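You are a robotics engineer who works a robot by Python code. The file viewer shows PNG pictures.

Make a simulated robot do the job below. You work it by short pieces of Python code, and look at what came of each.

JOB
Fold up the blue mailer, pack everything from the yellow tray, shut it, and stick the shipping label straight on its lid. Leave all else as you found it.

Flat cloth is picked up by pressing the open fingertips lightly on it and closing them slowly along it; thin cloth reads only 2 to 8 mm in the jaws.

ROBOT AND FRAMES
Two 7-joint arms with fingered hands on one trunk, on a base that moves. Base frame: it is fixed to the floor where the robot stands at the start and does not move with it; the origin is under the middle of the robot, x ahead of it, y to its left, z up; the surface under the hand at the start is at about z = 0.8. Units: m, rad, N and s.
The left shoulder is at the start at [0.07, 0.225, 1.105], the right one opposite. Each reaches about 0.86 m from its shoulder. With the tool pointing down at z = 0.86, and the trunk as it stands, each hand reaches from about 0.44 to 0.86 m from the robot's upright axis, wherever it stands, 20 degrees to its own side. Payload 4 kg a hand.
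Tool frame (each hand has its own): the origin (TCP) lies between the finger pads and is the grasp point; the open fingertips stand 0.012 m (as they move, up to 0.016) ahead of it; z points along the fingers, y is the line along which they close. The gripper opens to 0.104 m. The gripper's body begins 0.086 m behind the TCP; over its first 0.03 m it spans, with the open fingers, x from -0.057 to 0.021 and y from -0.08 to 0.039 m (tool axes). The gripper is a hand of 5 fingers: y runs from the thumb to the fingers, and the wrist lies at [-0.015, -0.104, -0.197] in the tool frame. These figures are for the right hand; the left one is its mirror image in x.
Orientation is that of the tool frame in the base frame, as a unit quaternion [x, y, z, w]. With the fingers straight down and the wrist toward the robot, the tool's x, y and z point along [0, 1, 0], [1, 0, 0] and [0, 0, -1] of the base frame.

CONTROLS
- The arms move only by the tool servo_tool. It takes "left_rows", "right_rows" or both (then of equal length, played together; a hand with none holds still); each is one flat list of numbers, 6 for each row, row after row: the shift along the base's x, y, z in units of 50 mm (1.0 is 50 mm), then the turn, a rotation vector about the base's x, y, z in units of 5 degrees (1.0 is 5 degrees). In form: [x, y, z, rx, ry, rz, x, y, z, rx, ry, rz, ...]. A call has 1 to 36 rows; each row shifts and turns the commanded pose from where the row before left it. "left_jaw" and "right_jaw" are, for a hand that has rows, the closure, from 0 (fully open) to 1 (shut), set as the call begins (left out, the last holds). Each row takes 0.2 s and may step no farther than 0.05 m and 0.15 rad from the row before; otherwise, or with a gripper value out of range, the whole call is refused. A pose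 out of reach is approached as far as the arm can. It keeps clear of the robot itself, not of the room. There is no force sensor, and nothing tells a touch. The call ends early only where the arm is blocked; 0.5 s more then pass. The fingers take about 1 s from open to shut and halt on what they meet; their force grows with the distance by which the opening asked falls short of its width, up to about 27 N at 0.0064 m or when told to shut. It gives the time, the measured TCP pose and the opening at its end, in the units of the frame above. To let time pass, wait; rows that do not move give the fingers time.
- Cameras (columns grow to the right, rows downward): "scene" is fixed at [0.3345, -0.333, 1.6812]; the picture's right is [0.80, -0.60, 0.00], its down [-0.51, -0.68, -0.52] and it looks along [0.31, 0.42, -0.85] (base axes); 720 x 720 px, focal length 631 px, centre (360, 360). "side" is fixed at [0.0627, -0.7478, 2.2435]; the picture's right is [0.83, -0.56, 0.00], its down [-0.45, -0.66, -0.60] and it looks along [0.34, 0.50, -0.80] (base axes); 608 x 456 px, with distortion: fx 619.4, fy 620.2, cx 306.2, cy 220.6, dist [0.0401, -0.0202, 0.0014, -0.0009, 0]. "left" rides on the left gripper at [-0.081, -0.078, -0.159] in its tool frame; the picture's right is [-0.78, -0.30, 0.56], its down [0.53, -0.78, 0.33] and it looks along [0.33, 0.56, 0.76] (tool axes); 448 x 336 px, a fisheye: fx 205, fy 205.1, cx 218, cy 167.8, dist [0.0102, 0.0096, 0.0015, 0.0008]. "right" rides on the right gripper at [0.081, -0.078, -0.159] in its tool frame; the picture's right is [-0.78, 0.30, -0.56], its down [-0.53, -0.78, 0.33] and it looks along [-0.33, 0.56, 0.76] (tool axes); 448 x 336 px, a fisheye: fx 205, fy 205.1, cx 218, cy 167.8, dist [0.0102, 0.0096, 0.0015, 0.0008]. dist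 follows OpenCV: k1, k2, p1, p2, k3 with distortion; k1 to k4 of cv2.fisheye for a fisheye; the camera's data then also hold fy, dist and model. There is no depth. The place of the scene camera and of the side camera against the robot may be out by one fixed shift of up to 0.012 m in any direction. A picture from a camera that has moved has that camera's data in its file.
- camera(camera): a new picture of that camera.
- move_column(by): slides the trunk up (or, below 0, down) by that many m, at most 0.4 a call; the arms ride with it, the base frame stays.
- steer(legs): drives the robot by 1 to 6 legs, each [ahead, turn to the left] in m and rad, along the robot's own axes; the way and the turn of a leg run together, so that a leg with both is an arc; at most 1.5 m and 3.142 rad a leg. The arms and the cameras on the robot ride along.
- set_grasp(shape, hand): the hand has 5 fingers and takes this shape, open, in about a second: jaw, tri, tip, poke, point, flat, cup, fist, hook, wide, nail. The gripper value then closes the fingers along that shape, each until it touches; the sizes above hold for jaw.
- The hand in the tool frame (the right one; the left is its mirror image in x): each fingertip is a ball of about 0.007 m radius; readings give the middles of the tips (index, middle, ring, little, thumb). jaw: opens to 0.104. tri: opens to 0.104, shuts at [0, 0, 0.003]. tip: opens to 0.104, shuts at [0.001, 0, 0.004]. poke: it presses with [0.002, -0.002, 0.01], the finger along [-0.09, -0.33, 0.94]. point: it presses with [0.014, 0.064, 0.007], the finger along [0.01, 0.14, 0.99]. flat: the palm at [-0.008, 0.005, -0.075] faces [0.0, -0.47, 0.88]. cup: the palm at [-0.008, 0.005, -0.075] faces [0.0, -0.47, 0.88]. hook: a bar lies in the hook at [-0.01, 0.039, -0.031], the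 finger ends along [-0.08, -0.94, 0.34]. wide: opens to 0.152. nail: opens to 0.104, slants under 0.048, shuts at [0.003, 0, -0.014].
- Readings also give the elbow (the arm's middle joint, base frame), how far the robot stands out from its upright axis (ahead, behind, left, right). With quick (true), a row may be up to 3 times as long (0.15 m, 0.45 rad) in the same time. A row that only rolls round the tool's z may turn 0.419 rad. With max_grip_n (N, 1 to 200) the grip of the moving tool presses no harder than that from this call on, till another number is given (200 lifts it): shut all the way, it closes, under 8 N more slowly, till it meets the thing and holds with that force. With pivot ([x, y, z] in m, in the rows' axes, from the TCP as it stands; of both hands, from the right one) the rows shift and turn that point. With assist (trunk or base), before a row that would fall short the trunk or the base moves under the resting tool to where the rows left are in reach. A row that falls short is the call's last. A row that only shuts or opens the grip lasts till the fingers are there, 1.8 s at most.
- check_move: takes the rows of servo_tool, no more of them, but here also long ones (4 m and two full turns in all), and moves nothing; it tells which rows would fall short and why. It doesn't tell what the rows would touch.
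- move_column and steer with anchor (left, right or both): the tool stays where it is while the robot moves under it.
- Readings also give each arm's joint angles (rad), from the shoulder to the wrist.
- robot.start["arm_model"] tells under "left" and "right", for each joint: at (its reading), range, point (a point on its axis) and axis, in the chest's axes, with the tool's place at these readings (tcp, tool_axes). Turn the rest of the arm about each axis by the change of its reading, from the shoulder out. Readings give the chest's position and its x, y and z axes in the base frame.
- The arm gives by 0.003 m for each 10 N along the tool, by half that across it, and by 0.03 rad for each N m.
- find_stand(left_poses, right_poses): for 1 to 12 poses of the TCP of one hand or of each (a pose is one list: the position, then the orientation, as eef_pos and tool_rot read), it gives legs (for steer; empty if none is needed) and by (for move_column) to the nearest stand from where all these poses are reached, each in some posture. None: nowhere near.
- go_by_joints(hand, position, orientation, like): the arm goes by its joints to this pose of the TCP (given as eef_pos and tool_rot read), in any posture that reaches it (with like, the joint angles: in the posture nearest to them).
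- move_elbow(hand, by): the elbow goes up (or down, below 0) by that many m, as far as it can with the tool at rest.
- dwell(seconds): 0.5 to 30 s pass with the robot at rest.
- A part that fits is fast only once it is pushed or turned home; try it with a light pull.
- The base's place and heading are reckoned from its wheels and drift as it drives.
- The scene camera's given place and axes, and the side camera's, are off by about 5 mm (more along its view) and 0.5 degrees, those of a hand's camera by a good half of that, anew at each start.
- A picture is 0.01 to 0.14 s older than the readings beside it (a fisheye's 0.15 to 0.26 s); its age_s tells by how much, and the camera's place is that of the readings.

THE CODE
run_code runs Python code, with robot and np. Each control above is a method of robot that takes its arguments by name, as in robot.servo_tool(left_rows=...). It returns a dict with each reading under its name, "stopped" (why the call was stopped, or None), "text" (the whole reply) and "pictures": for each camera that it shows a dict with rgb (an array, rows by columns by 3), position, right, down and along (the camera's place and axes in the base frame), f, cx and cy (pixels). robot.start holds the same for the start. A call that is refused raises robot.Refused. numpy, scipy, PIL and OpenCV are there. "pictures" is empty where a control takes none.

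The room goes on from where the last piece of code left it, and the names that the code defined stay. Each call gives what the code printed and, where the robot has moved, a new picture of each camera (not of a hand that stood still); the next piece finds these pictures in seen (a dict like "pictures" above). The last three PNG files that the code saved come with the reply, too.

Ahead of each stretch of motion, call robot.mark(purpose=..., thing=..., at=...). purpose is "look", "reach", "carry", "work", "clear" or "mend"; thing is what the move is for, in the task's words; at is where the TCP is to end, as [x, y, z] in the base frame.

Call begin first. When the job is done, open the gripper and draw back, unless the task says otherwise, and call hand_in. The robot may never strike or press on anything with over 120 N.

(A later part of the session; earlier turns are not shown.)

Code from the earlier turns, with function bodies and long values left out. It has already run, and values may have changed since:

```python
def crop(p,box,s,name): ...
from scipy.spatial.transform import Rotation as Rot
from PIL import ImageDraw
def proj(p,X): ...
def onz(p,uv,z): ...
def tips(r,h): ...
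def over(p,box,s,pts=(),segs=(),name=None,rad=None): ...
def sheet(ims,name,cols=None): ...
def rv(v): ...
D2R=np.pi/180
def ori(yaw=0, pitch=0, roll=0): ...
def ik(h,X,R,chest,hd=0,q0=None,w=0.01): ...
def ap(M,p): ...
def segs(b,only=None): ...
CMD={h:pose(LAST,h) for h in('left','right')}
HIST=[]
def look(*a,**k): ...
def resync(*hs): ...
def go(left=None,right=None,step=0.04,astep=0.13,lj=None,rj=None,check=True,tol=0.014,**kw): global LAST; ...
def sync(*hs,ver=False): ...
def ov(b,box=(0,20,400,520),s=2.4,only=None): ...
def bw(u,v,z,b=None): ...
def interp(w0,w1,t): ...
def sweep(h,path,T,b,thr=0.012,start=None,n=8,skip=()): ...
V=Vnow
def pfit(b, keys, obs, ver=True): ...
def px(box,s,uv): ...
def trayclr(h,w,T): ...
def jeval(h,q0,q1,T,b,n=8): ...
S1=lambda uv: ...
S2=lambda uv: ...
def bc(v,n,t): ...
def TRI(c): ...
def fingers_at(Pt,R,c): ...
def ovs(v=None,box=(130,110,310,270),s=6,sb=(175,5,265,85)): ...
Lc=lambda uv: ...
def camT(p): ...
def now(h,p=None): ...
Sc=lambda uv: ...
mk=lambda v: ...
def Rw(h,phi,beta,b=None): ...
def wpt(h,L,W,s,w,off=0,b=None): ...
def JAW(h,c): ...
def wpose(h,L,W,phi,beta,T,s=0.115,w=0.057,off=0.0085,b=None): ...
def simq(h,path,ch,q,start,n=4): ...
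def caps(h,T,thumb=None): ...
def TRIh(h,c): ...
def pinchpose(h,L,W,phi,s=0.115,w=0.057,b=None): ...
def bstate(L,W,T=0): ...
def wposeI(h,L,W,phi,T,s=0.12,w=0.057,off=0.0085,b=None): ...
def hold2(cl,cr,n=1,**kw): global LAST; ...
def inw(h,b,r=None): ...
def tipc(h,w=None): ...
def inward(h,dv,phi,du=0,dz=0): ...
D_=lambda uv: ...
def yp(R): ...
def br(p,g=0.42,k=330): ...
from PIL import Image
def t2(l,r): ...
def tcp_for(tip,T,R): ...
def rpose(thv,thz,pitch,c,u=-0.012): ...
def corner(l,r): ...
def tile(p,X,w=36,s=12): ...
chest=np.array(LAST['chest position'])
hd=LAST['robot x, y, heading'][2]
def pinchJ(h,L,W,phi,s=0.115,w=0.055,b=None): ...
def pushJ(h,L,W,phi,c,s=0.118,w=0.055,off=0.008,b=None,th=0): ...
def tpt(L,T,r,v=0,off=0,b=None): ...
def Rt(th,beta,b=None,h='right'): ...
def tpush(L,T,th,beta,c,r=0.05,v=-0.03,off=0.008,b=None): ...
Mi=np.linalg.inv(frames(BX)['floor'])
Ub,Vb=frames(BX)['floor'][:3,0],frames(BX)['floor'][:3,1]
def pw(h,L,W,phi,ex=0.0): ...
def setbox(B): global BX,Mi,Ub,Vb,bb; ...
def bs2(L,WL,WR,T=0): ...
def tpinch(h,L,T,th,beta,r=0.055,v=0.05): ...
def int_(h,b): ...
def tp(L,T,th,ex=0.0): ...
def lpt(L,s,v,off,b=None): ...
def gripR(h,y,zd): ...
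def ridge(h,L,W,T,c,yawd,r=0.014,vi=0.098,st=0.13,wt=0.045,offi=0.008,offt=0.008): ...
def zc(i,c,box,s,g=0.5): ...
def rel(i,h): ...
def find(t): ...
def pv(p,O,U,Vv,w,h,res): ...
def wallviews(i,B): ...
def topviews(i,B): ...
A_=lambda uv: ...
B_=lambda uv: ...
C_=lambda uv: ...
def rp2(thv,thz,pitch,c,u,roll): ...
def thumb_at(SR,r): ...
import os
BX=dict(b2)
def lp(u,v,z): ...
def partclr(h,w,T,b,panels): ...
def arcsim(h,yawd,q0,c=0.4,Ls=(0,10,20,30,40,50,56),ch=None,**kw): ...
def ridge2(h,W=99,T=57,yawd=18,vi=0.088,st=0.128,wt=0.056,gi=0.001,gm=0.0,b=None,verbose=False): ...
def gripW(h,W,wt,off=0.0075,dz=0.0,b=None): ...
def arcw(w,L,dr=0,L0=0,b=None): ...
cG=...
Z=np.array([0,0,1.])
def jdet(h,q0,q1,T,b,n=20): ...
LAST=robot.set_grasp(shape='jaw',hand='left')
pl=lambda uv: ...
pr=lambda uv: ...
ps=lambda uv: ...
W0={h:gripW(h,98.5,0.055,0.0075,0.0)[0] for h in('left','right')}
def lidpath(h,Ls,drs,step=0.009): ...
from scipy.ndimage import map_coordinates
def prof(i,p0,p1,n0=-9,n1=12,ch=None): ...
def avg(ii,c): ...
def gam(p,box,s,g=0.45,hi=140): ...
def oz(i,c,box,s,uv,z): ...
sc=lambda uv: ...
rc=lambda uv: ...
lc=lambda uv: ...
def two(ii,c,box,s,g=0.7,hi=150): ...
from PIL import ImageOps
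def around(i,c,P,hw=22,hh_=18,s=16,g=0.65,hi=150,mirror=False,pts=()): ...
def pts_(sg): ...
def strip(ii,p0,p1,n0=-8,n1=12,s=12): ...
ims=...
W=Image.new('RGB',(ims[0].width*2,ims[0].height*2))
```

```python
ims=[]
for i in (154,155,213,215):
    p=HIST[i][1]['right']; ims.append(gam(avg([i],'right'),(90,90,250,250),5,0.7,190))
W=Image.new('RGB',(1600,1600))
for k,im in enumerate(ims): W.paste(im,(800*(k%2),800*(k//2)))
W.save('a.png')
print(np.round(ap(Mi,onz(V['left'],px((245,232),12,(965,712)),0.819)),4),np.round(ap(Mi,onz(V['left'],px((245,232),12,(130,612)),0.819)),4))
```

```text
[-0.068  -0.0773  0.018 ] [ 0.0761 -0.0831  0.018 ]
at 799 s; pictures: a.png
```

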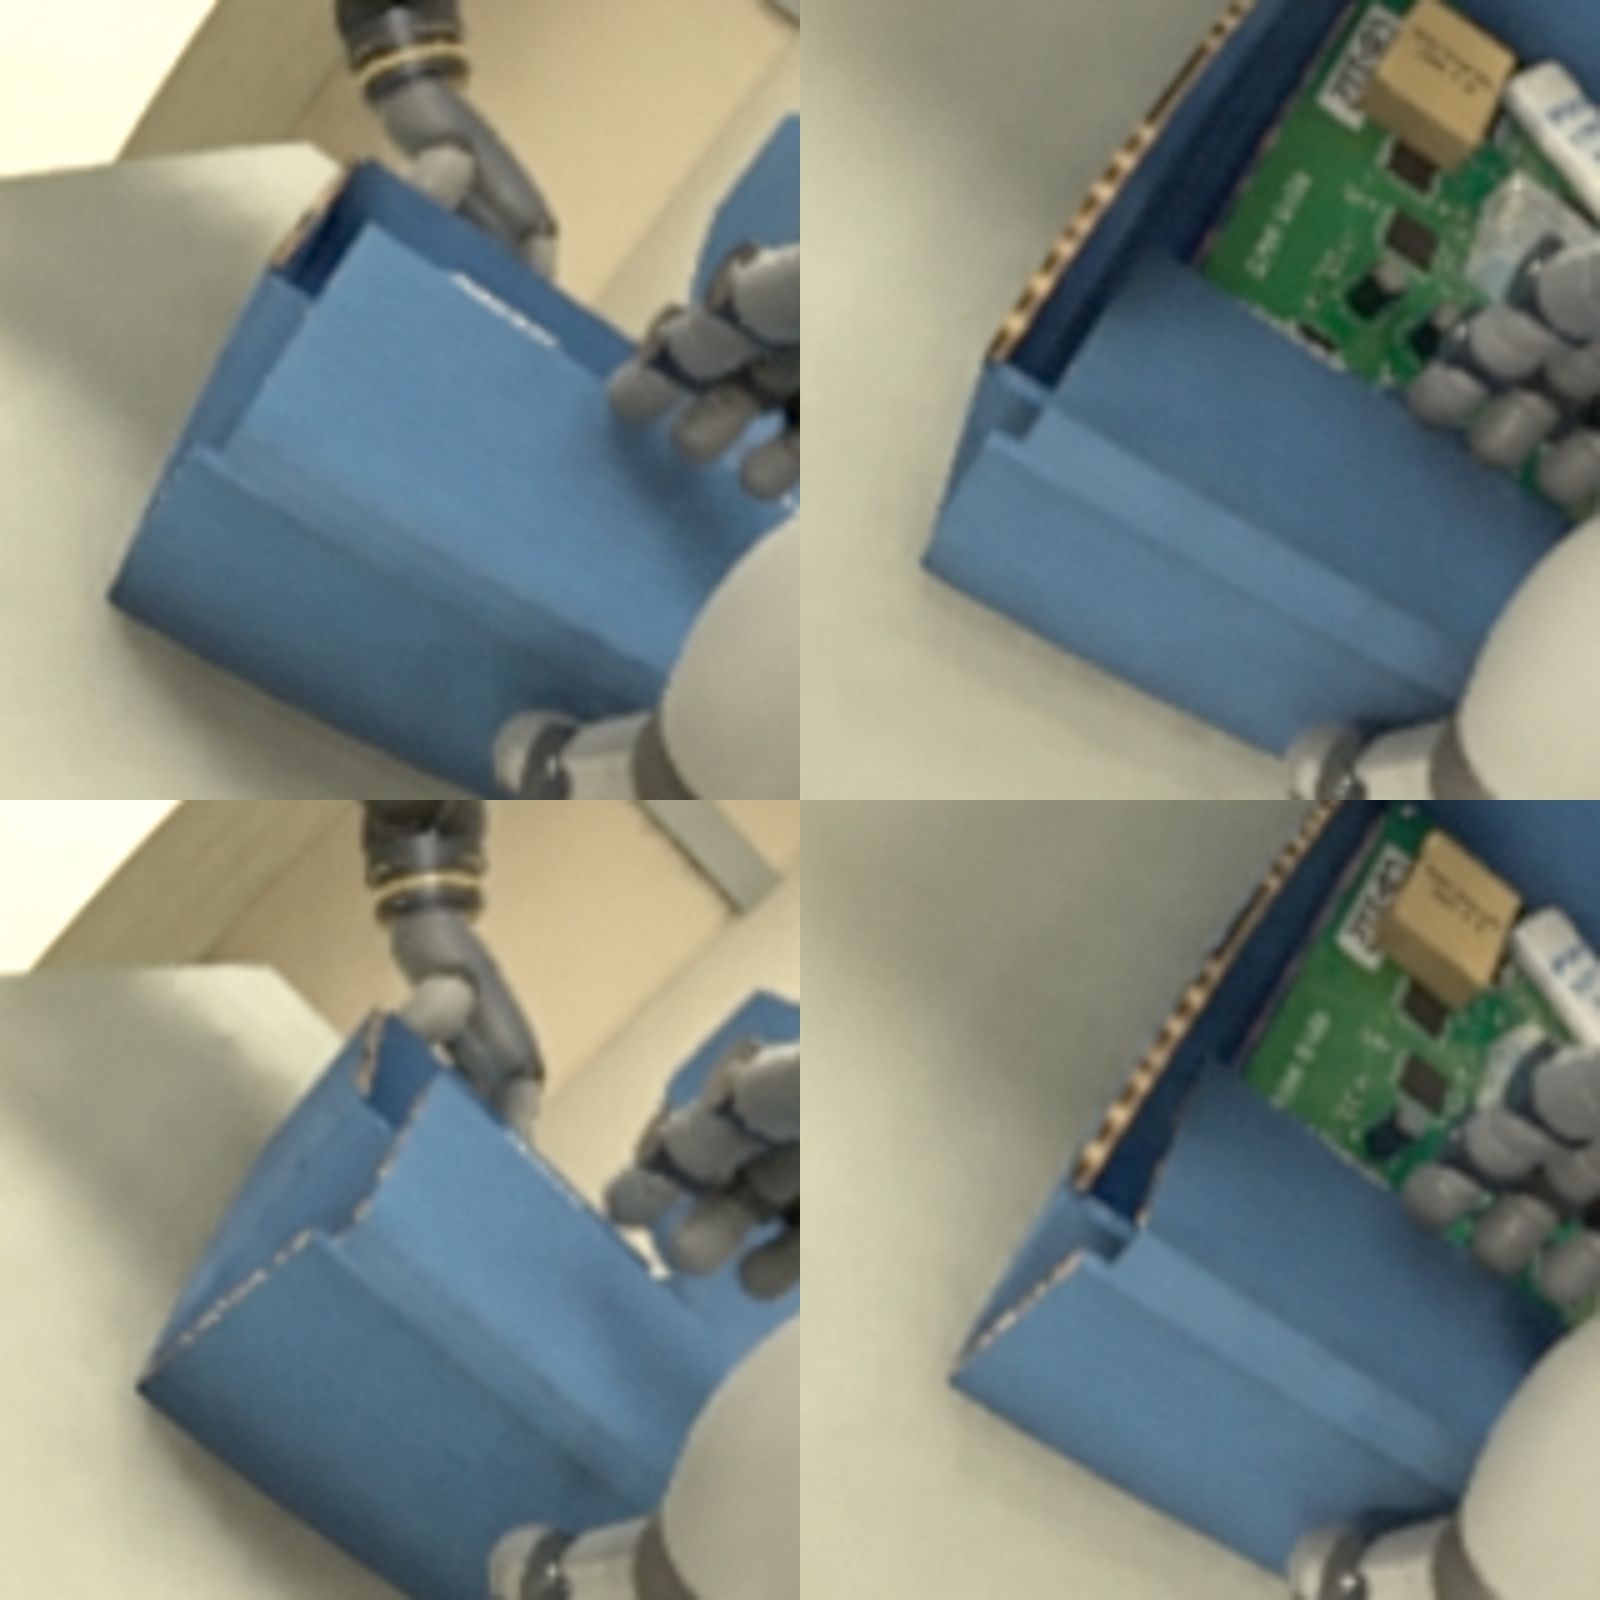

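```python
seqb=[(89,0.0545,0.0075,0.001),(77,0.054,0.0075,0.003),(65,0.0535,0.0075,0.004),(54,0.053,0.010,0.005),(52,0.053,0.03,0.007)]
PB={h:[arcw(W0[h],13,-0.001)+(0.009,),arcw(W0[h],8,0.0)+(0.009,)]+[arcw(gripW(h,W,wt,off,dz)[0],8)+((0.007 if i<4 else 0.02),) for i,(W,wt,off,dz) in enumerate(seqb)] for h in('left','right')}
robot.mark(purpose='mend',thing="the lid and wings (let them back up; the right side wall sprang out)",at=[float(x) for x in PB['right'][-1][0]])
go(left=PB['left'],right=PB['right'])
bb=dict(bs2(3,54,54,57),SR=56,IR=113)
look(bb); look(bb); ov(bb,(120,20,420,360),3.2)
```

```text
14 rows: every row is in reach
left t 802.8 pos [0.646  0.5703 1.0511] err mm [-0.8  0.1 -0.2] deg [-0.5  0.1  0.4] gap 0.0659 q [1.019, 1.187, -1.721, 1.531, 0.483, 1.063, 1.297] el [0.3778, 0.8816, 1.2315]
right t 802.8 pos [0.6633 0.2359 1.0507] err mm [ 1.2  0.  -0.6] deg [ 0.2 -0.1  0. ] gap 0.065 q [1.23, 0.866, -1.932, 1.407, 0.543, 1.052, 1.307] el [0.424, -0.1066, 1.2259]
at 803 s; pictures: scene, right, left, side, c.png, a.png, b.png
```

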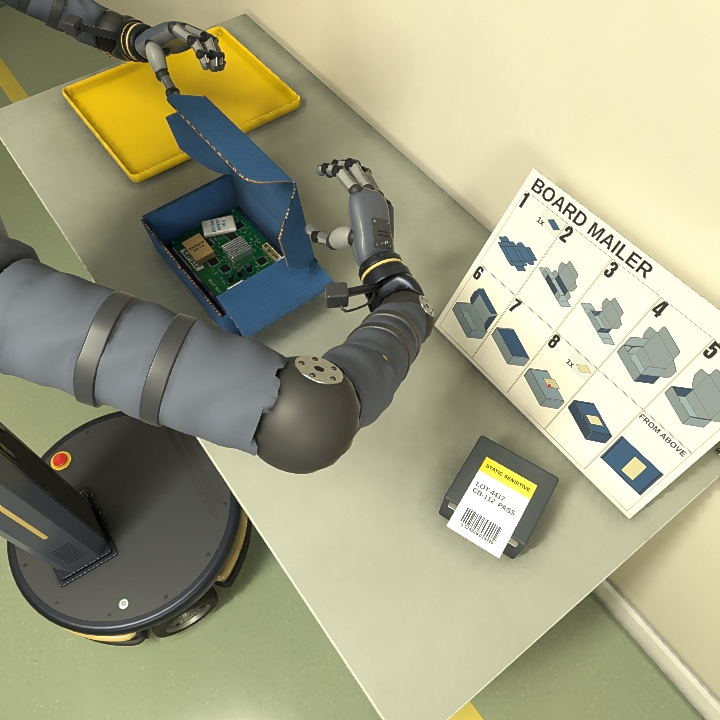

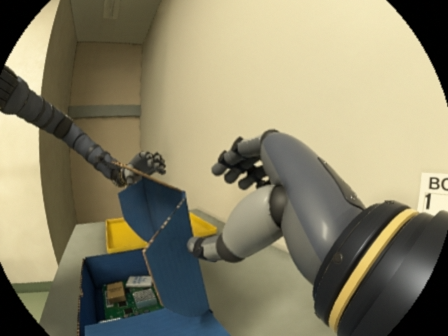

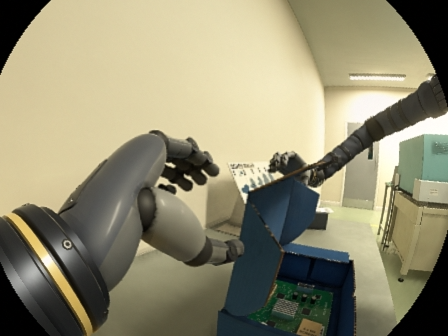

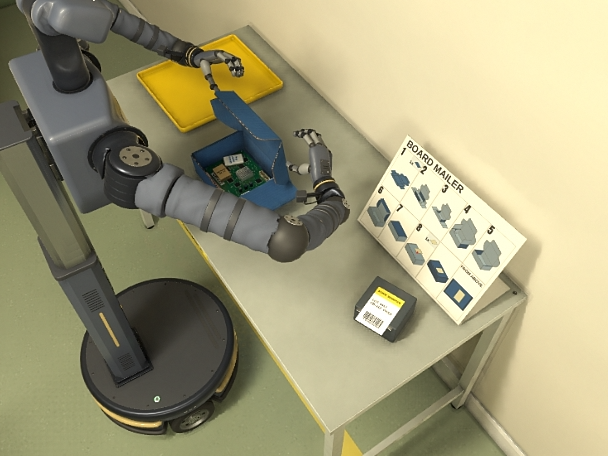

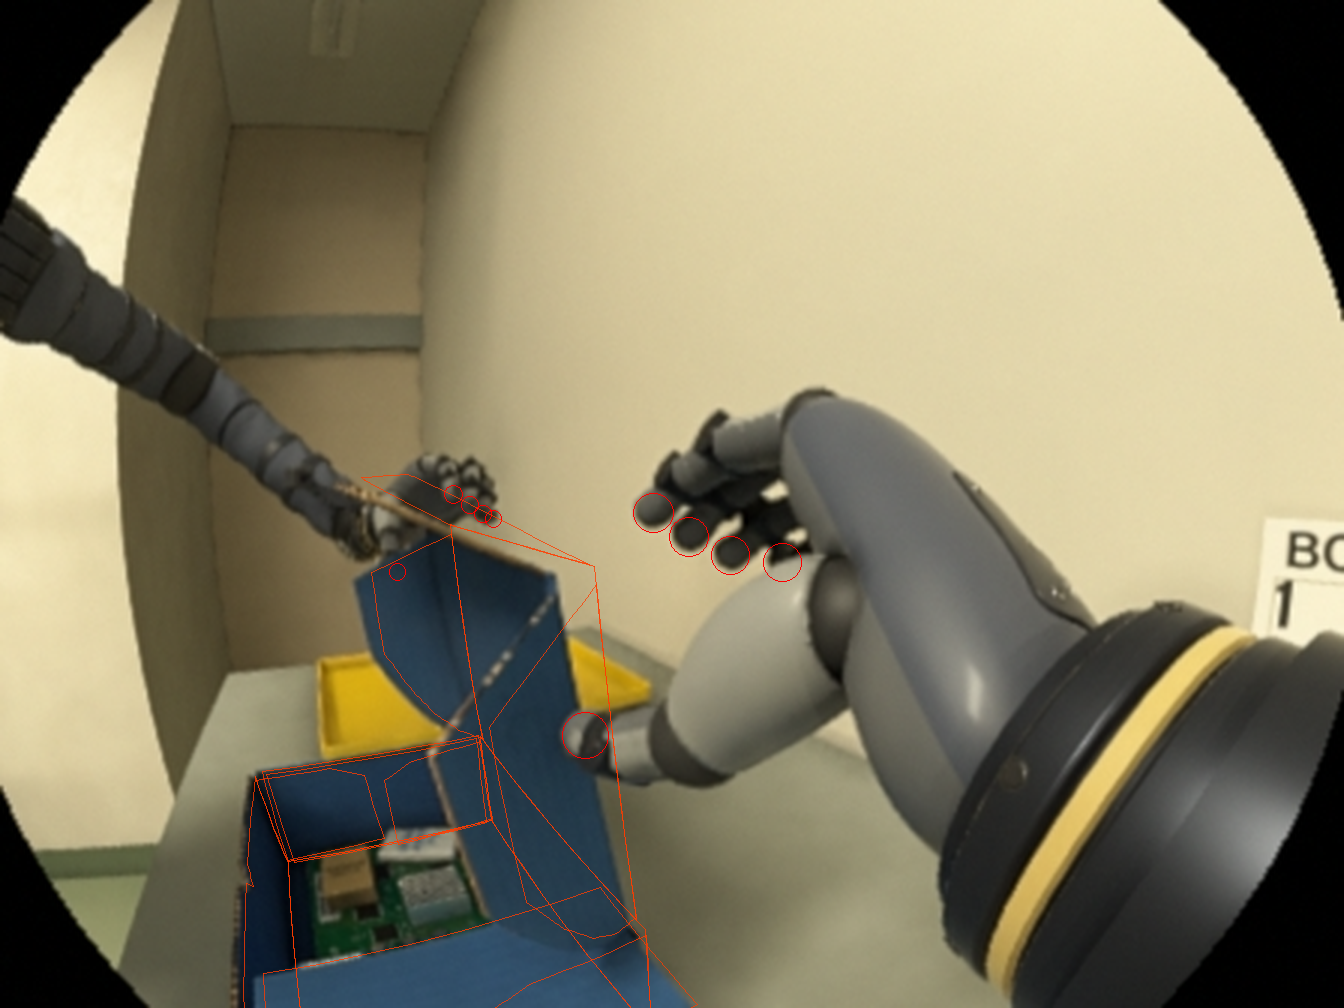

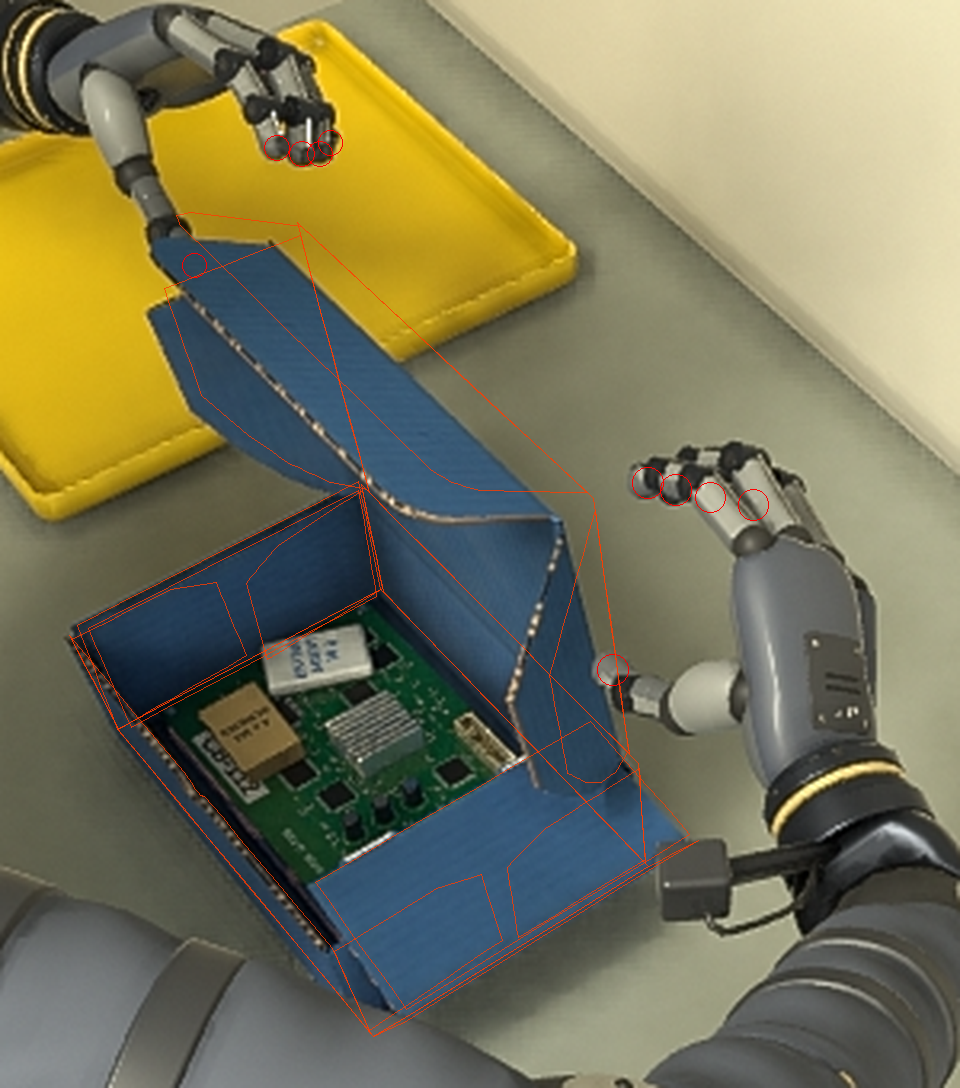

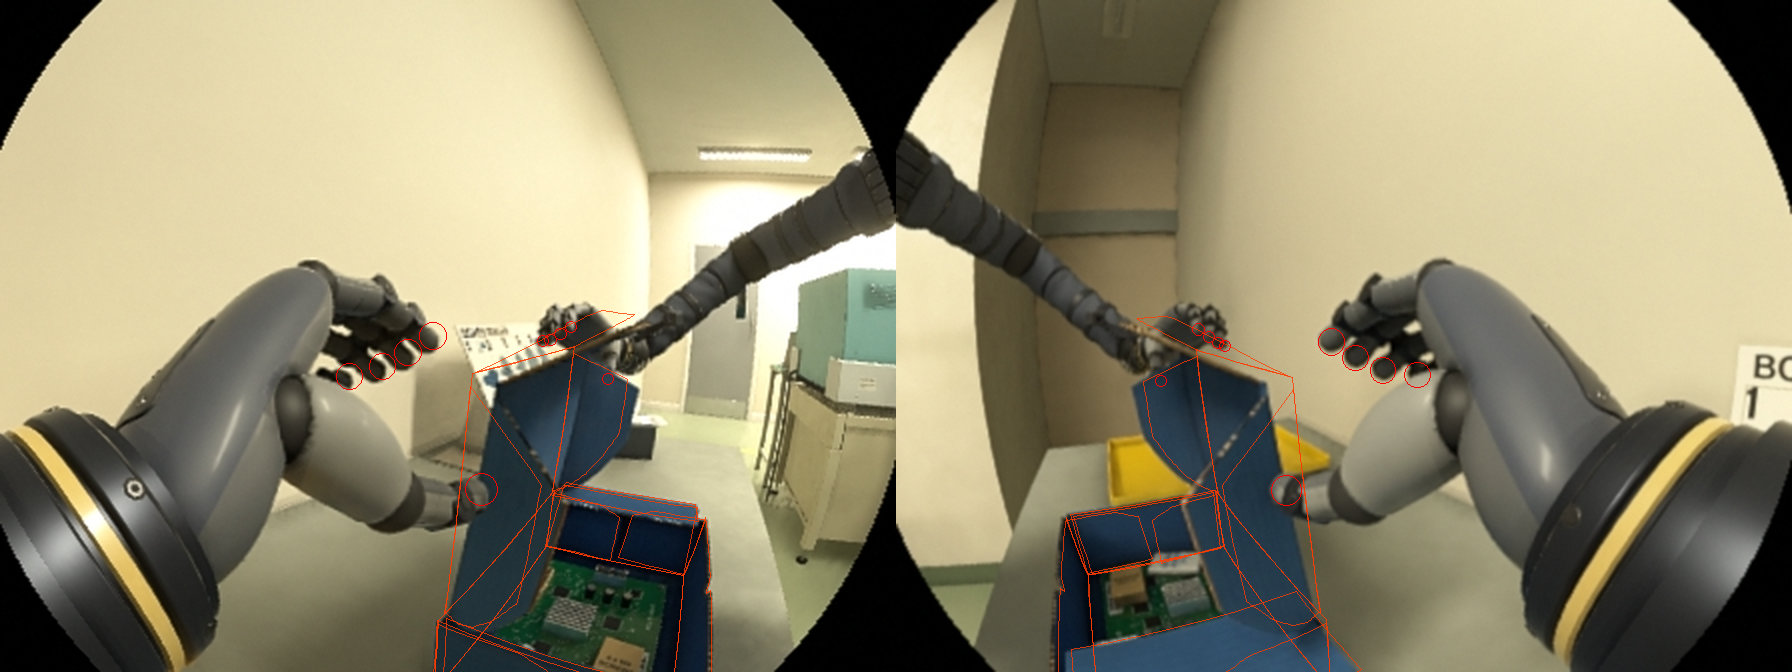

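```python
ps=lambda uv:px((120,20),3.2,uv); pr3=lambda uv:px((0,0),3,uv); pl2=lambda uv:px((0,0),2,uv)
obs=[('scene','L',(0.1764,0.123),ps((272,243))),('scene','L',(0.1764,-0.123),ps((558,521))),('scene','WL',(0.143,0.074),ps((148,313))),('scene','WR',(0.143,-0.074),ps((511,703))),('scene','WR',(0.075,-0.074),ps((537,787))),
     ('right','L',(0.1764,-0.123),pr3((552,576))),('right','WR',(0.143,-0.074),pr3((433,750))),('right','WL',(0.143,0.074),pr3((355,580))),('right','WR',(0.075,-0.074),pr3((482,912))),
     ('left','L',(0.1764,0.123),pl2((497,381))),('left','WL',(0.143,0.074),pl2((564,497))),('left','WR',(0.143,-0.074),pl2((640,387))),
     ('scene','L',(0.001,-0.124),ps((625,765))),('scene','L',(0.001,0.124),ps((362,490))),
     ('scene','IR',(-0.0835,-0.082),ps((308,884))),('right','IR',(-0.0835,-0.082),pr3((255,977))),('scene','IR',(0.086,0),ps((686,836))),('scene','T',(0.062,-0.1187),ps((440,520))),('scene','F',(-0.082,0.130),ps((70,638)))]
BN=pfit(dict(BX,L=9,B=91,SR=57,IR=113),['B','L','WL','WR','SR','IR','T','F'],obs)
crop(V['scene'],(270,230,340,300),12,'a.png'); crop(br(V['left'],0.6,280),(265,230,365,310),11,'b.png')
over(V['scene'],(120,70,360,350),4,np.zeros((0,3)),segs(BN,None),'c.png')
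```

```text
{'B': 92.8018, 'L': 3.9757, 'WL': 52.5262, 'WR': 59.4724, 'SR': 56.0642, 'IR': 112.7893, 'T': 57.4853, 'F': 85.2362} [-1.4 -1.5  1.3 -1.2 -1.2 -2.2 -0.4 -2.8  0.5 -0.6  0.5 -0.5 -0.9 -0.8  0.6  0.1  1.8  0.4  1.5 -0.7  1.6  2.7  0.6 -0.3 -0.7 -2.3 -0.3  1.3  2.2 -0.7  2.7
 -1.2  1.2 -0.6  0.9  0.2  0.   0. ]
at 803 s; pictures: a.png, b.png, c.png
```

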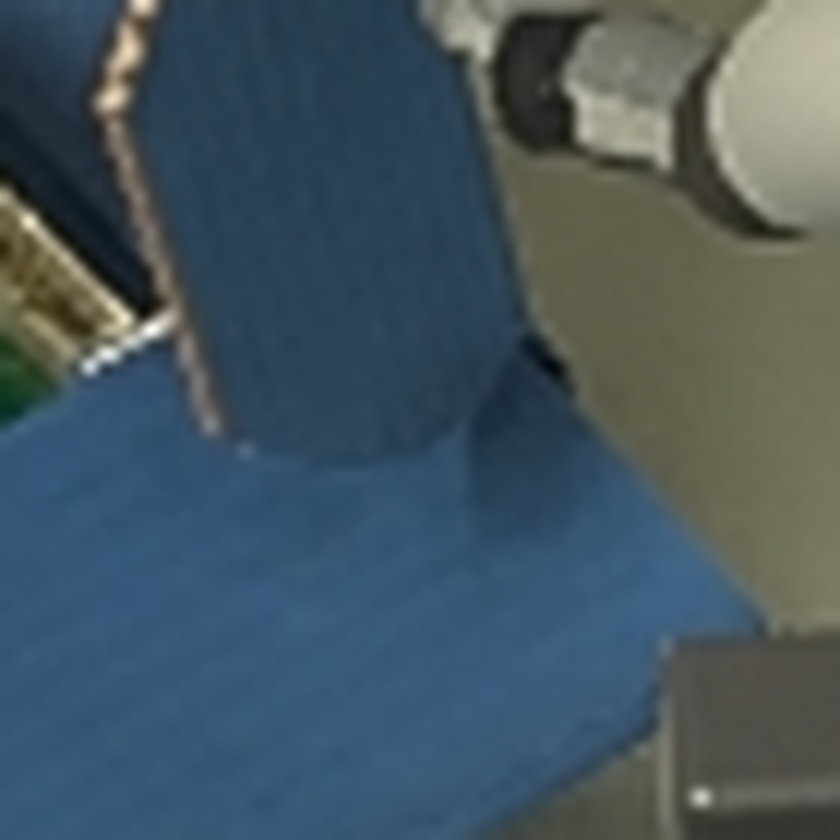

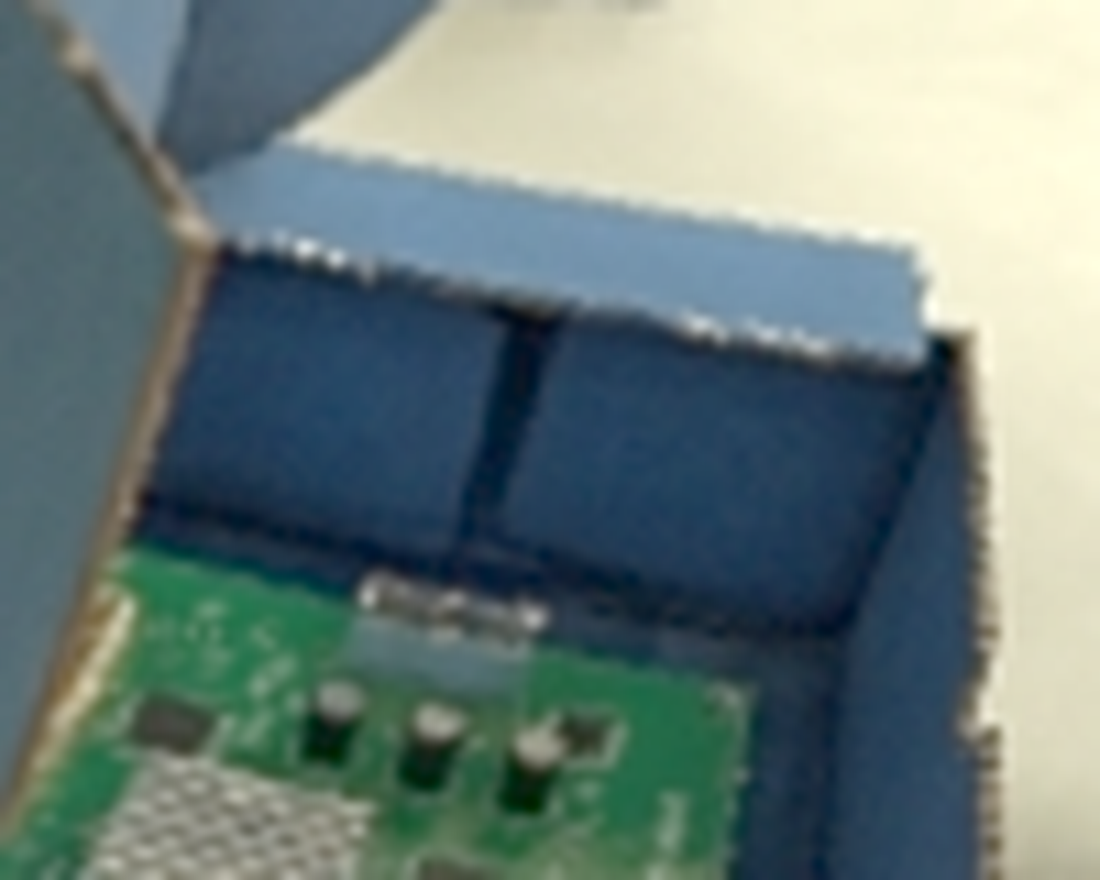

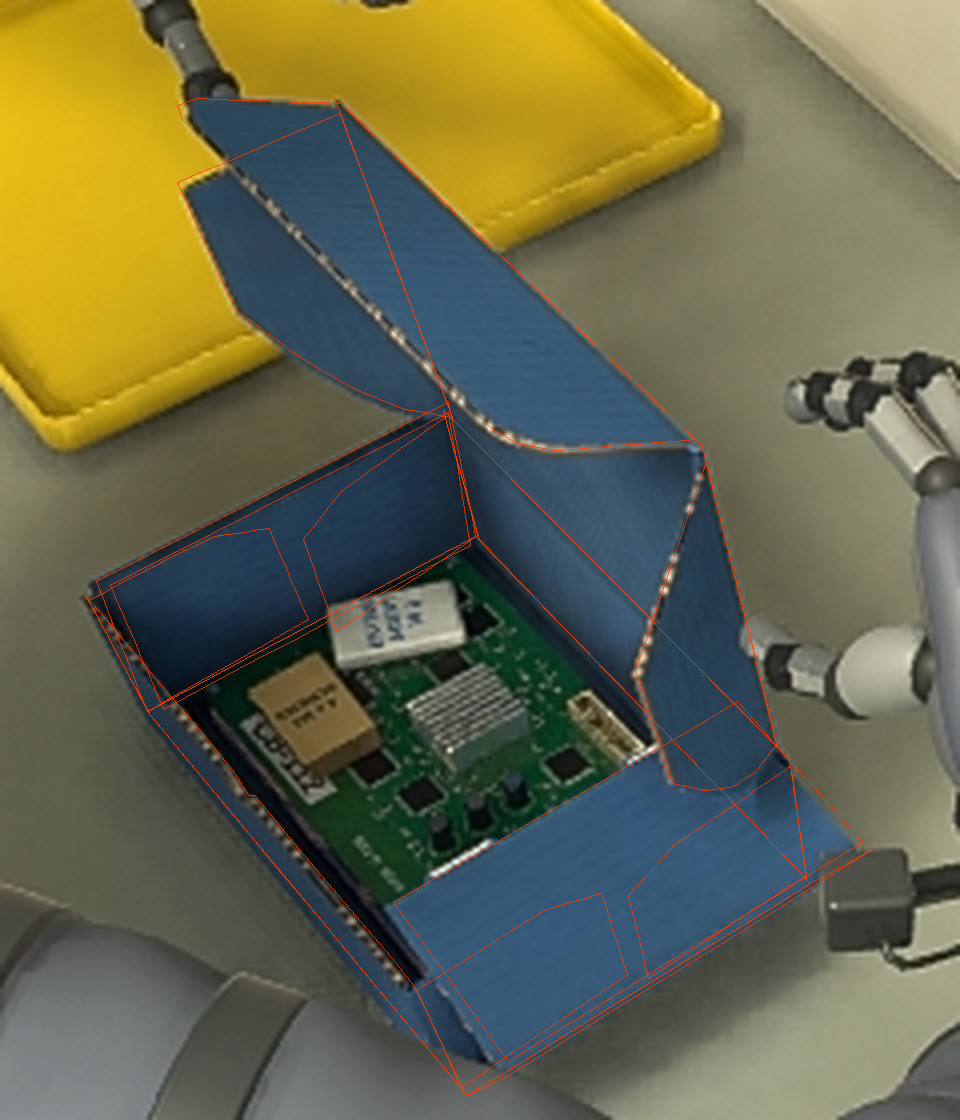

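```python
n=len(HIST)-1
def ar(i,c,P,hw=26,hh_=22,s=16,g=0.75,hi=150):
    return around(i,c,P,hw,hh_,s,g,hi)
PL=bw(0.084,0.130,0.886); PR_=bw(0.084,-0.130,0.886)
sheet([ar(n,'left',PL),ar(n,'right',PR_)],'a.png')
sheet([ar(238,'left',PL),ar(238,'right',PR_)],'b.png')
sheet([ar(n,'scene',PL,18,16,22),ar(n,'scene',PR_,18,16,22)],'c.png')
```

```text
at 803 s; pictures: a.png, b.png, c.png
```

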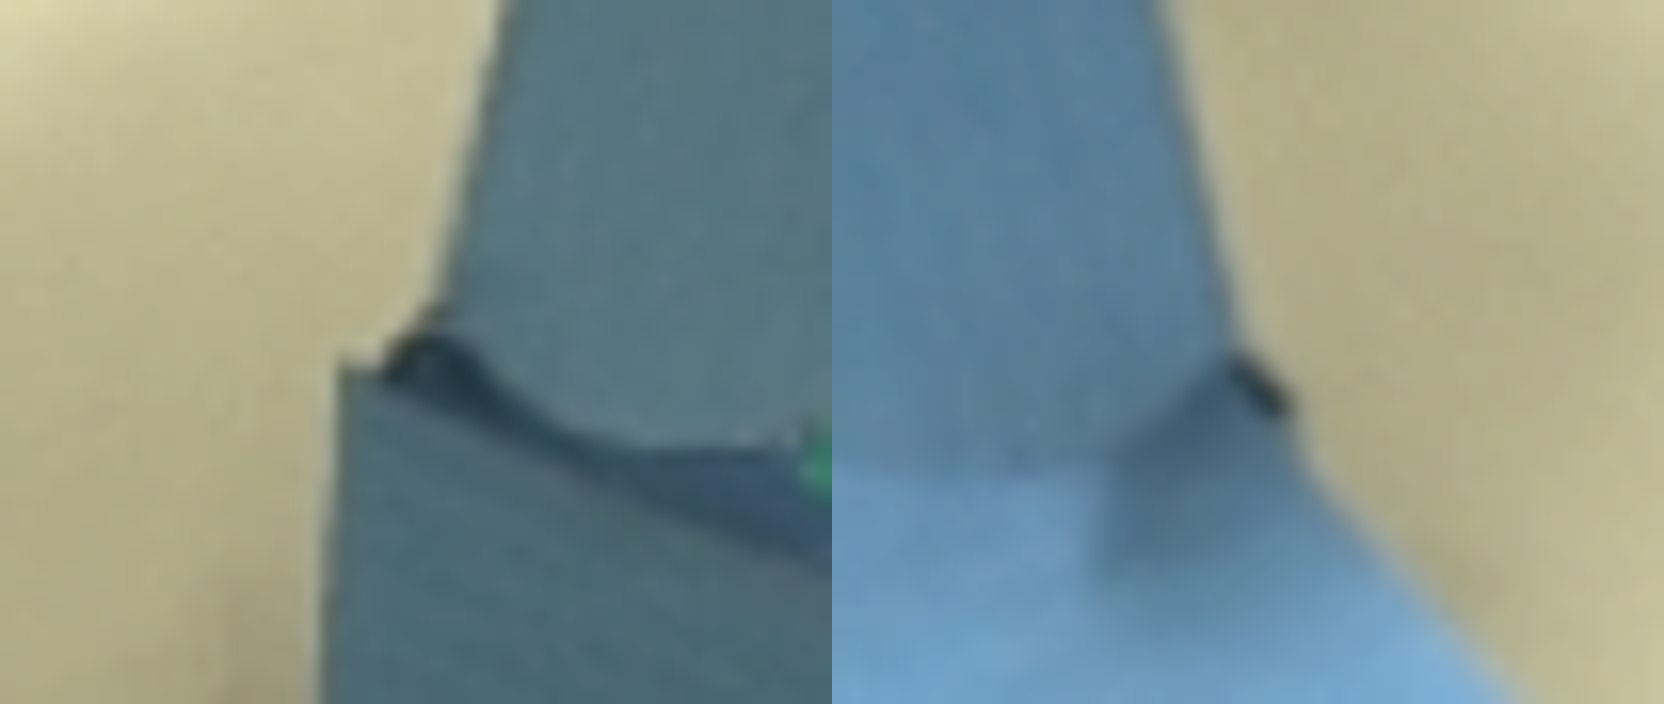

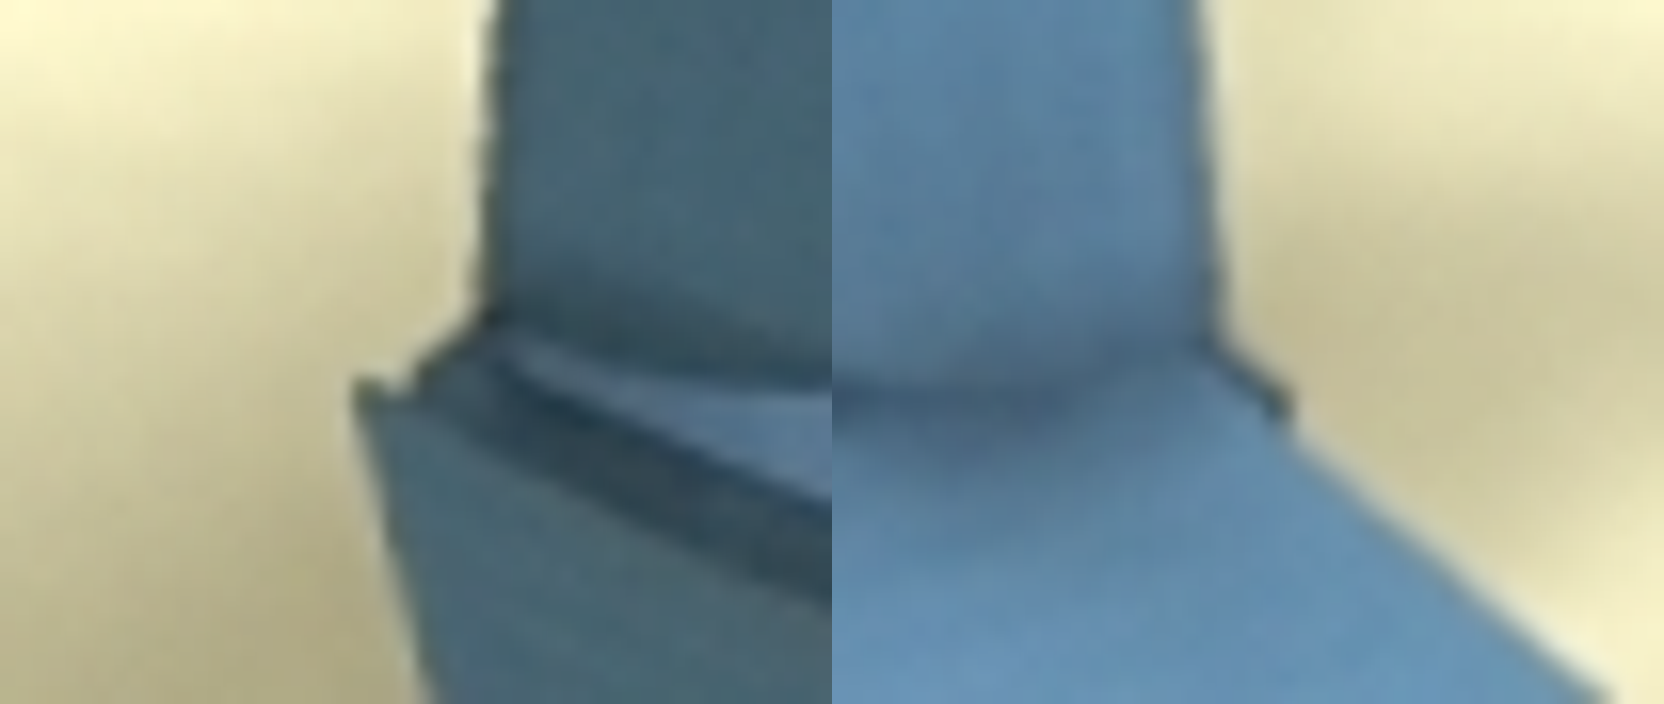

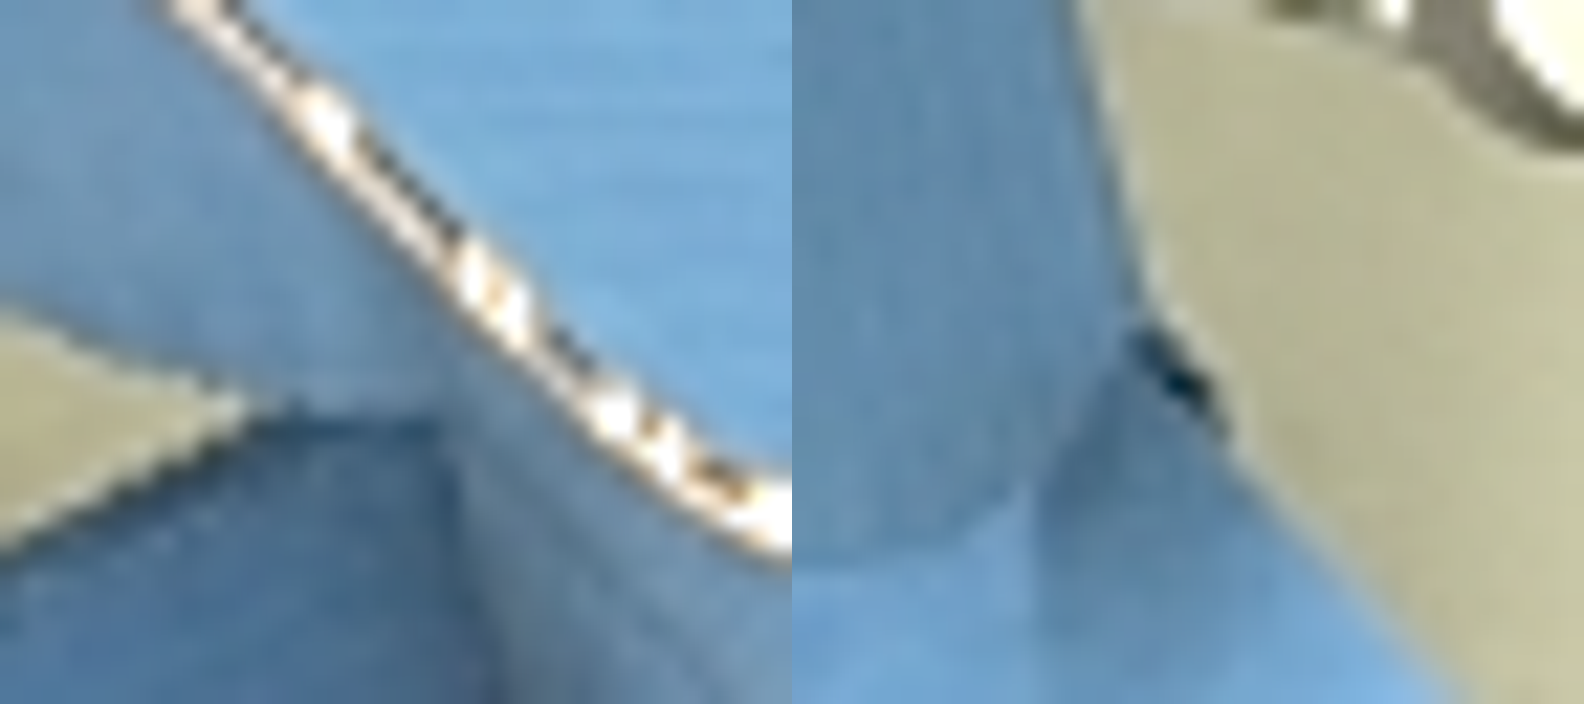

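```python
BX=dict(BN); setbox(BX); yw=BX['yaw']
TPl=np.array([[-0.0026,0.0003,0.0034],[0.010,-0.007,-0.058],[0.025,-0.0073,-0.0584],[0.0367,-0.0086,-0.0637],[0,-0.045,-0.03]]); TPr=TPl*np.array([-1,1,1])
Rk=rv(-Vb*6*D2R)@ori(90+yw,50)
ax=Vb*np.sin(29*D2R)-Z*np.cos(29*D2R)
Pk=bw(-0.04,-0.179+0.008-0.0005,0.801+0.078+0.0085)
k0=(tcp_for(Pk-0.03*ax,TPr[0],Rk),Rk); k1=(tcp_for(Pk+0.009*ax,TPr[0],Rk),Rk)
ra_=(CMD['right'][0]-0.055*Vb-0.03*Ub-0.02*Z,interp(CMD['right'],k0,0.3)[1]); rb_=(k0[0]+0.045*Z-0.025*Vb+0.01*Ub,interp(CMD['right'],k0,0.85)[1])
sweep('right',[ra_,rb_,k0],JAW('right',0.5),BX,0.03); sweep('right',[k0,k1],TPr,BX,0.03,start=rb_)
for q_,e,el in simq('right',[ra_,rb_,k0,k1],chest,LAST['right_joint angles'],CMD['right'],8): print(np.round(q_,2),round(e,4),np.round(el,2))
Rb=ori(yw+1.5,12,-22); lb=(tcp_for(bw(-0.03,0.1345+0.0015+0.007+0.001,0.822),TPl[0],Rb),Rb)
la=(CMD['left'][0]+0.05*Vb-0.05*Ub-0.02*Z,CMD['left'][1]); lc_=(lb[0]+0.03*Vb+0.075*Z-0.01*Ub,Rb)
ql=simq('left',[la],chest,LAST['left_joint angles'],CMD['left'])[0][0]
qb=ik('left',*lc_,chest,hd,HIST[213][0]['left_joint angles'])[0]; print(np.round(ql,2),np.round(qb,2),HIST[213][0]['left_joint angles'])
print(jdet('left',ql,qb,JAW('left',0.6),BX),jeval('left',ql,qb,JAW('left',0.6),BX,20)); print(jdet('left',LAST['left_joint angles'],qb,JAW('left',cG),BX))
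sweep('left',[(lb[0]+0.01*Vb+0.006*Z,Rb),lb],TPl,BX,0.025,start=lc_); print(trayclr('left',lb,TPl))
```

```text
r 0 [0.635 0.18  1.031] 
r 1 [0.564 0.185 0.961] WR:f1 25o@0.8
r 2 [0.553 0.209 0.916] WR:f3 13o@1.0 | SR:tht 24o@1.0 | IR:tht 24o@1.0
r 0 [0.553 0.209 0.916] IR:f0 30o@1.0
r 1 [0.552 0.228 0.882] EFR:f0 28o@1.0 | SR:f0 9i@1.0 | IR:f0 -7o@1.0
[ 1.23  0.95 -1.96  1.35  0.39  1.22  1.17] 0.0 [ 0.4  -0.12  1.23]
[ 1.13  1.   -1.97  1.45  0.18  1.19  0.72] 0.0 [ 0.38 -0.13  1.22]
[ 1.05  0.92 -1.96  1.41  0.15  1.14  0.56] 0.0 [ 0.4  -0.12  1.2 ]
[ 0.98  0.83 -1.95  1.32  0.17  1.14  0.51] 0.0 [ 0.41 -0.1   1.17]
[ 0.95  1.29 -1.76  1.54  0.46  1.2   1.24] [ 0.87  1.26 -2.    2.31 -0.56 -0.99  2.34] [0.787, 1.012, -2.0, 2.073, -0.586, -1.056, 2.438]
{'WL': (-8, 'f1', 0.2), 'EFL': (10, 'f0', 0.45), 'SL': (6, 'f0', 0.45), 'IL': (12, 'f0', 0.45), 'table': (27, 'f2', 0.65)} (-8, np.float64(0.27), np.float64(1.031), np.float64(0.595))
{'L': (-2, 'f1', 0.15), 'T': (21, 'f0', 0.05), 'WL': (-12, 'palm', 0.4), 'EFL': (0, 'f0', 0.6), 'EBL': (-2, 'f0', 0.55), 'SL': (-8, 'f1', 0.45), 'IL': (-8, 'f0', 0.5)}
l 0 [0.543 0.556 0.83 ] F:th 19i@1.0 | EFL:f0 17o@1.0 | SL:f0 12o@1.0 | IL:f0 18i@1.0 | table:f0 22@1.0
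l 1 [0.544 0.546 0.824] floor:f0 15i@1.0 | F:th 10i@1.0 | EFL:f0 7o@1.0 | SL:f0 2o@1.0 | IL:f0 8i@1.0 | table:f0 16@1.0
(np.float64(0.07711105668465106), 'palm')
at 803 s; pictures: none, as the robot has not moved
```

```python
for la_d in((0.07,-0.07,-0.02),(0.09,-0.09,-0.02)):
    la=(CMD['left'][0]+la_d[0]*Vb+la_d[1]*Ub+la_d[2]*Z,interp(CMD['left'],lb,0.1)[1])
    ql=simq('left',[la],chest,LAST['left_joint angles'],CMD['left'])[0][0]
    for d in((0.06,0.11,-0.02),(0.08,0.11,-0.02),(0.08,0.14,-0.01),(0.06,0.15,-0.03)):
        lc_=(lb[0]+d[0]*Vb+d[1]*Z+d[2]*Ub,Rb); qb,e1,e2,el=ik('left',*lc_,chest,hd,HIST[213][0]['left_joint angles'])
        print(la_d,d,np.round(qb,2),round(e1,4),jdet('left',ql,qb,JAW('left',0.6),BX),jeval('left',ql,qb,JAW('left',0.6),BX,20)[0])
```

```text
(0.07, -0.07, -0.02) (0.06, 0.11, -0.02) [ 0.88  1.45 -1.96  2.41 -0.55 -0.88  2.3 ] 0.0 {'WL': (24, 'f1', 0.3)} 24
(0.07, -0.07, -0.02) (0.08, 0.11, -0.02) [ 0.87  1.51 -1.95  2.38 -0.59 -0.8   2.34] 0.0 {'WL': (30, 'f0', 0.15)} 30
(0.07, -0.07, -0.02) (0.08, 0.14, -0.01) [ 0.91  1.58 -1.88  2.45 -0.45 -0.76  2.23] 0.0 {'WL': (26, 'f0', 0.15)} 26
(0.07, -0.07, -0.02) (0.06, 0.15, -0.03) [ 0.99  1.56 -2.01  2.49 -0.51 -0.81  2.25] 0.0075 {'WL': (26, 'f1', 0.3)} 26
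(0.09, -0.09, -0.02) (0.06, 0.11, -0.02) [ 0.88  1.45 -1.96  2.41 -0.55 -0.88  2.3 ] 0.0 {} 41
(0.09, -0.09, -0.02) (0.08, 0.11, -0.02) [ 0.87  1.51 -1.95  2.38 -0.59 -0.8   2.34] 0.0 {} 49
(0.09, -0.09, -0.02) (0.08, 0.14, -0.01) [ 0.91  1.58 -1.88  2.45 -0.45 -0.76  2.23] 0.0 {} 44
(0.09, -0.09, -0.02) (0.06, 0.15, -0.03) [ 0.99  1.56 -2.01  2.49 -0.51 -0.81  2.25] 0.0075 {} 42
at 803 s; pictures: none, as the robot has not moved
```

```python
la=(CMD['left'][0]+0.07*Vb-0.07*Ub-0.02*Z,interp(CMD['left'],lb,0.1)[1])
lc_=(lb[0]+0.06*Vb+0.11*Z-0.02*Ub,Rb); qb=ik('left',*lc_,chest,hd,HIST[213][0]['left_joint angles'])[0]
Pk=bw(-0.048,-0.179+0.0075,0.801+0.078+0.0085)
k0=(tcp_for(Pk-0.02*ax,TPr[0],Rk),Rk)
rb_=(k0[0]+0.04*Z-0.03*Vb+0.008*Ub,interp(CMD['right'],k0,0.88)[1])
robot.mark(purpose='mend',thing="the mailer's right side wall, which sprang out of its slots",at=[float(x) for x in k0[0]])
go(left=[interp(CMD['left'],la,0.5),la],right=[ra_,rb_],lj=0.6,rj=0.6)
d=jdet('left',LAST['left_joint angles'],qb,JAW('left',0.6),BX); print(d)
assert all(v[0]>12 for v in d.values())
LAST=robot.go_by_joints(hand='left',position=[float(x) for x in lc_[0]],orientation=[float(x) for x in Rot.from_matrix(lc_[1]).as_quat()],like=[float(x) for x in qb])
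print(LAST['stopped'],LAST['left_eef_pos'],LAST['left_joint angles'],LAST['chest position']); resync('left')
LAST=robot.set_grasp(shape='poke',hand='left'); LAST=robot.set_grasp(shape='poke',hand='right')
print(LAST['left_fingertips'],LAST['right_fingertips']); sync()
go(left=[(lb[0]+0.016*Vb+0.02*Z,Rb),(lb[0]+0.004*Vb,Rb,0.012)],right=[interp(CMD['right'],k0,0.7),k0],step=0.035)
look(BX); look(BX); ov(BX,(120,100,420,400),3.2)
print(np.round(ap(Mi,tips(LAST,'left')[0]),4),np.round(ap(Mi,tips(LAST,'right')[0]),4))
```

```text
6 rows: every row is in reach
left t 804.5 pos [0.5717 0.6357 1.0312] err mm [-1.9 -1.2 -0.1] deg [-0.4  0.2  0.2] gap 0.0397 q [0.902, 1.419, -1.759, 1.655, 0.485, 1.107, 1.199] el [0.3162, 0.915, 1.2695]
right t 804.5 pos [0.5531 0.1825 0.946 ] err mm [-0.7 -1.7 -1.2] deg [-0.  -0.2  0.2] gap 0.0419 q [1.075, 0.99, -1.948, 1.429, 0.154, 1.201, 0.67] el [0.3798, -0.1317, 1.2126]
{'WL': (25, 'f1', 0.3)}
None [0.5214, 0.6049, 0.9344] [0.84, 1.454, -1.916, 2.409, -0.55, -0.874, 2.293] [0.164, 0.3716, 1.3071]
[[-0.0037, -0.0017, 0.002], [0.0091, -0.0039, -0.0469], [0.0255, -0.0071, -0.0542], [0.0377, -0.0092, -0.062], [-0.0065, -0.0027, -0.0409]] [[0.0029, 0.0065, 0.0051], [-0.0097, -0.0031, -0.0432], [-0.0256, -0.0069, -0.049], [-0.0383, -0.0077, -0.0573], [0.0108, 0.0009, -0.0387]]
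5 rows: every row is in reach
left t 812.3 pos [0.5456 0.5486 0.8235] err mm [ 2.  -1.1 -0.6] deg [ 0.2 -0.  -0. ] gap 0.0 q [0.677, 1.047, -1.878, 2.053, -0.628, -0.993, 2.403] el [0.3714, 0.8666, 1.1636]
right t 812.3 pos [0.5458 0.2132 0.9066] err mm [ 1.4 -0.6 -0.6] deg [ 0.1 -0.   0.3] gap 0.0001 q [1.026, 0.906, -1.962, 1.407, 0.147, 1.134, 0.539] el [0.3958, -0.1109, 1.1896]
[-0.0286  0.1468  0.0207] [-0.0462 -0.182   0.1047]
at 812 s; pictures: scene, right, left, side, c.png, a.png, b.png
```

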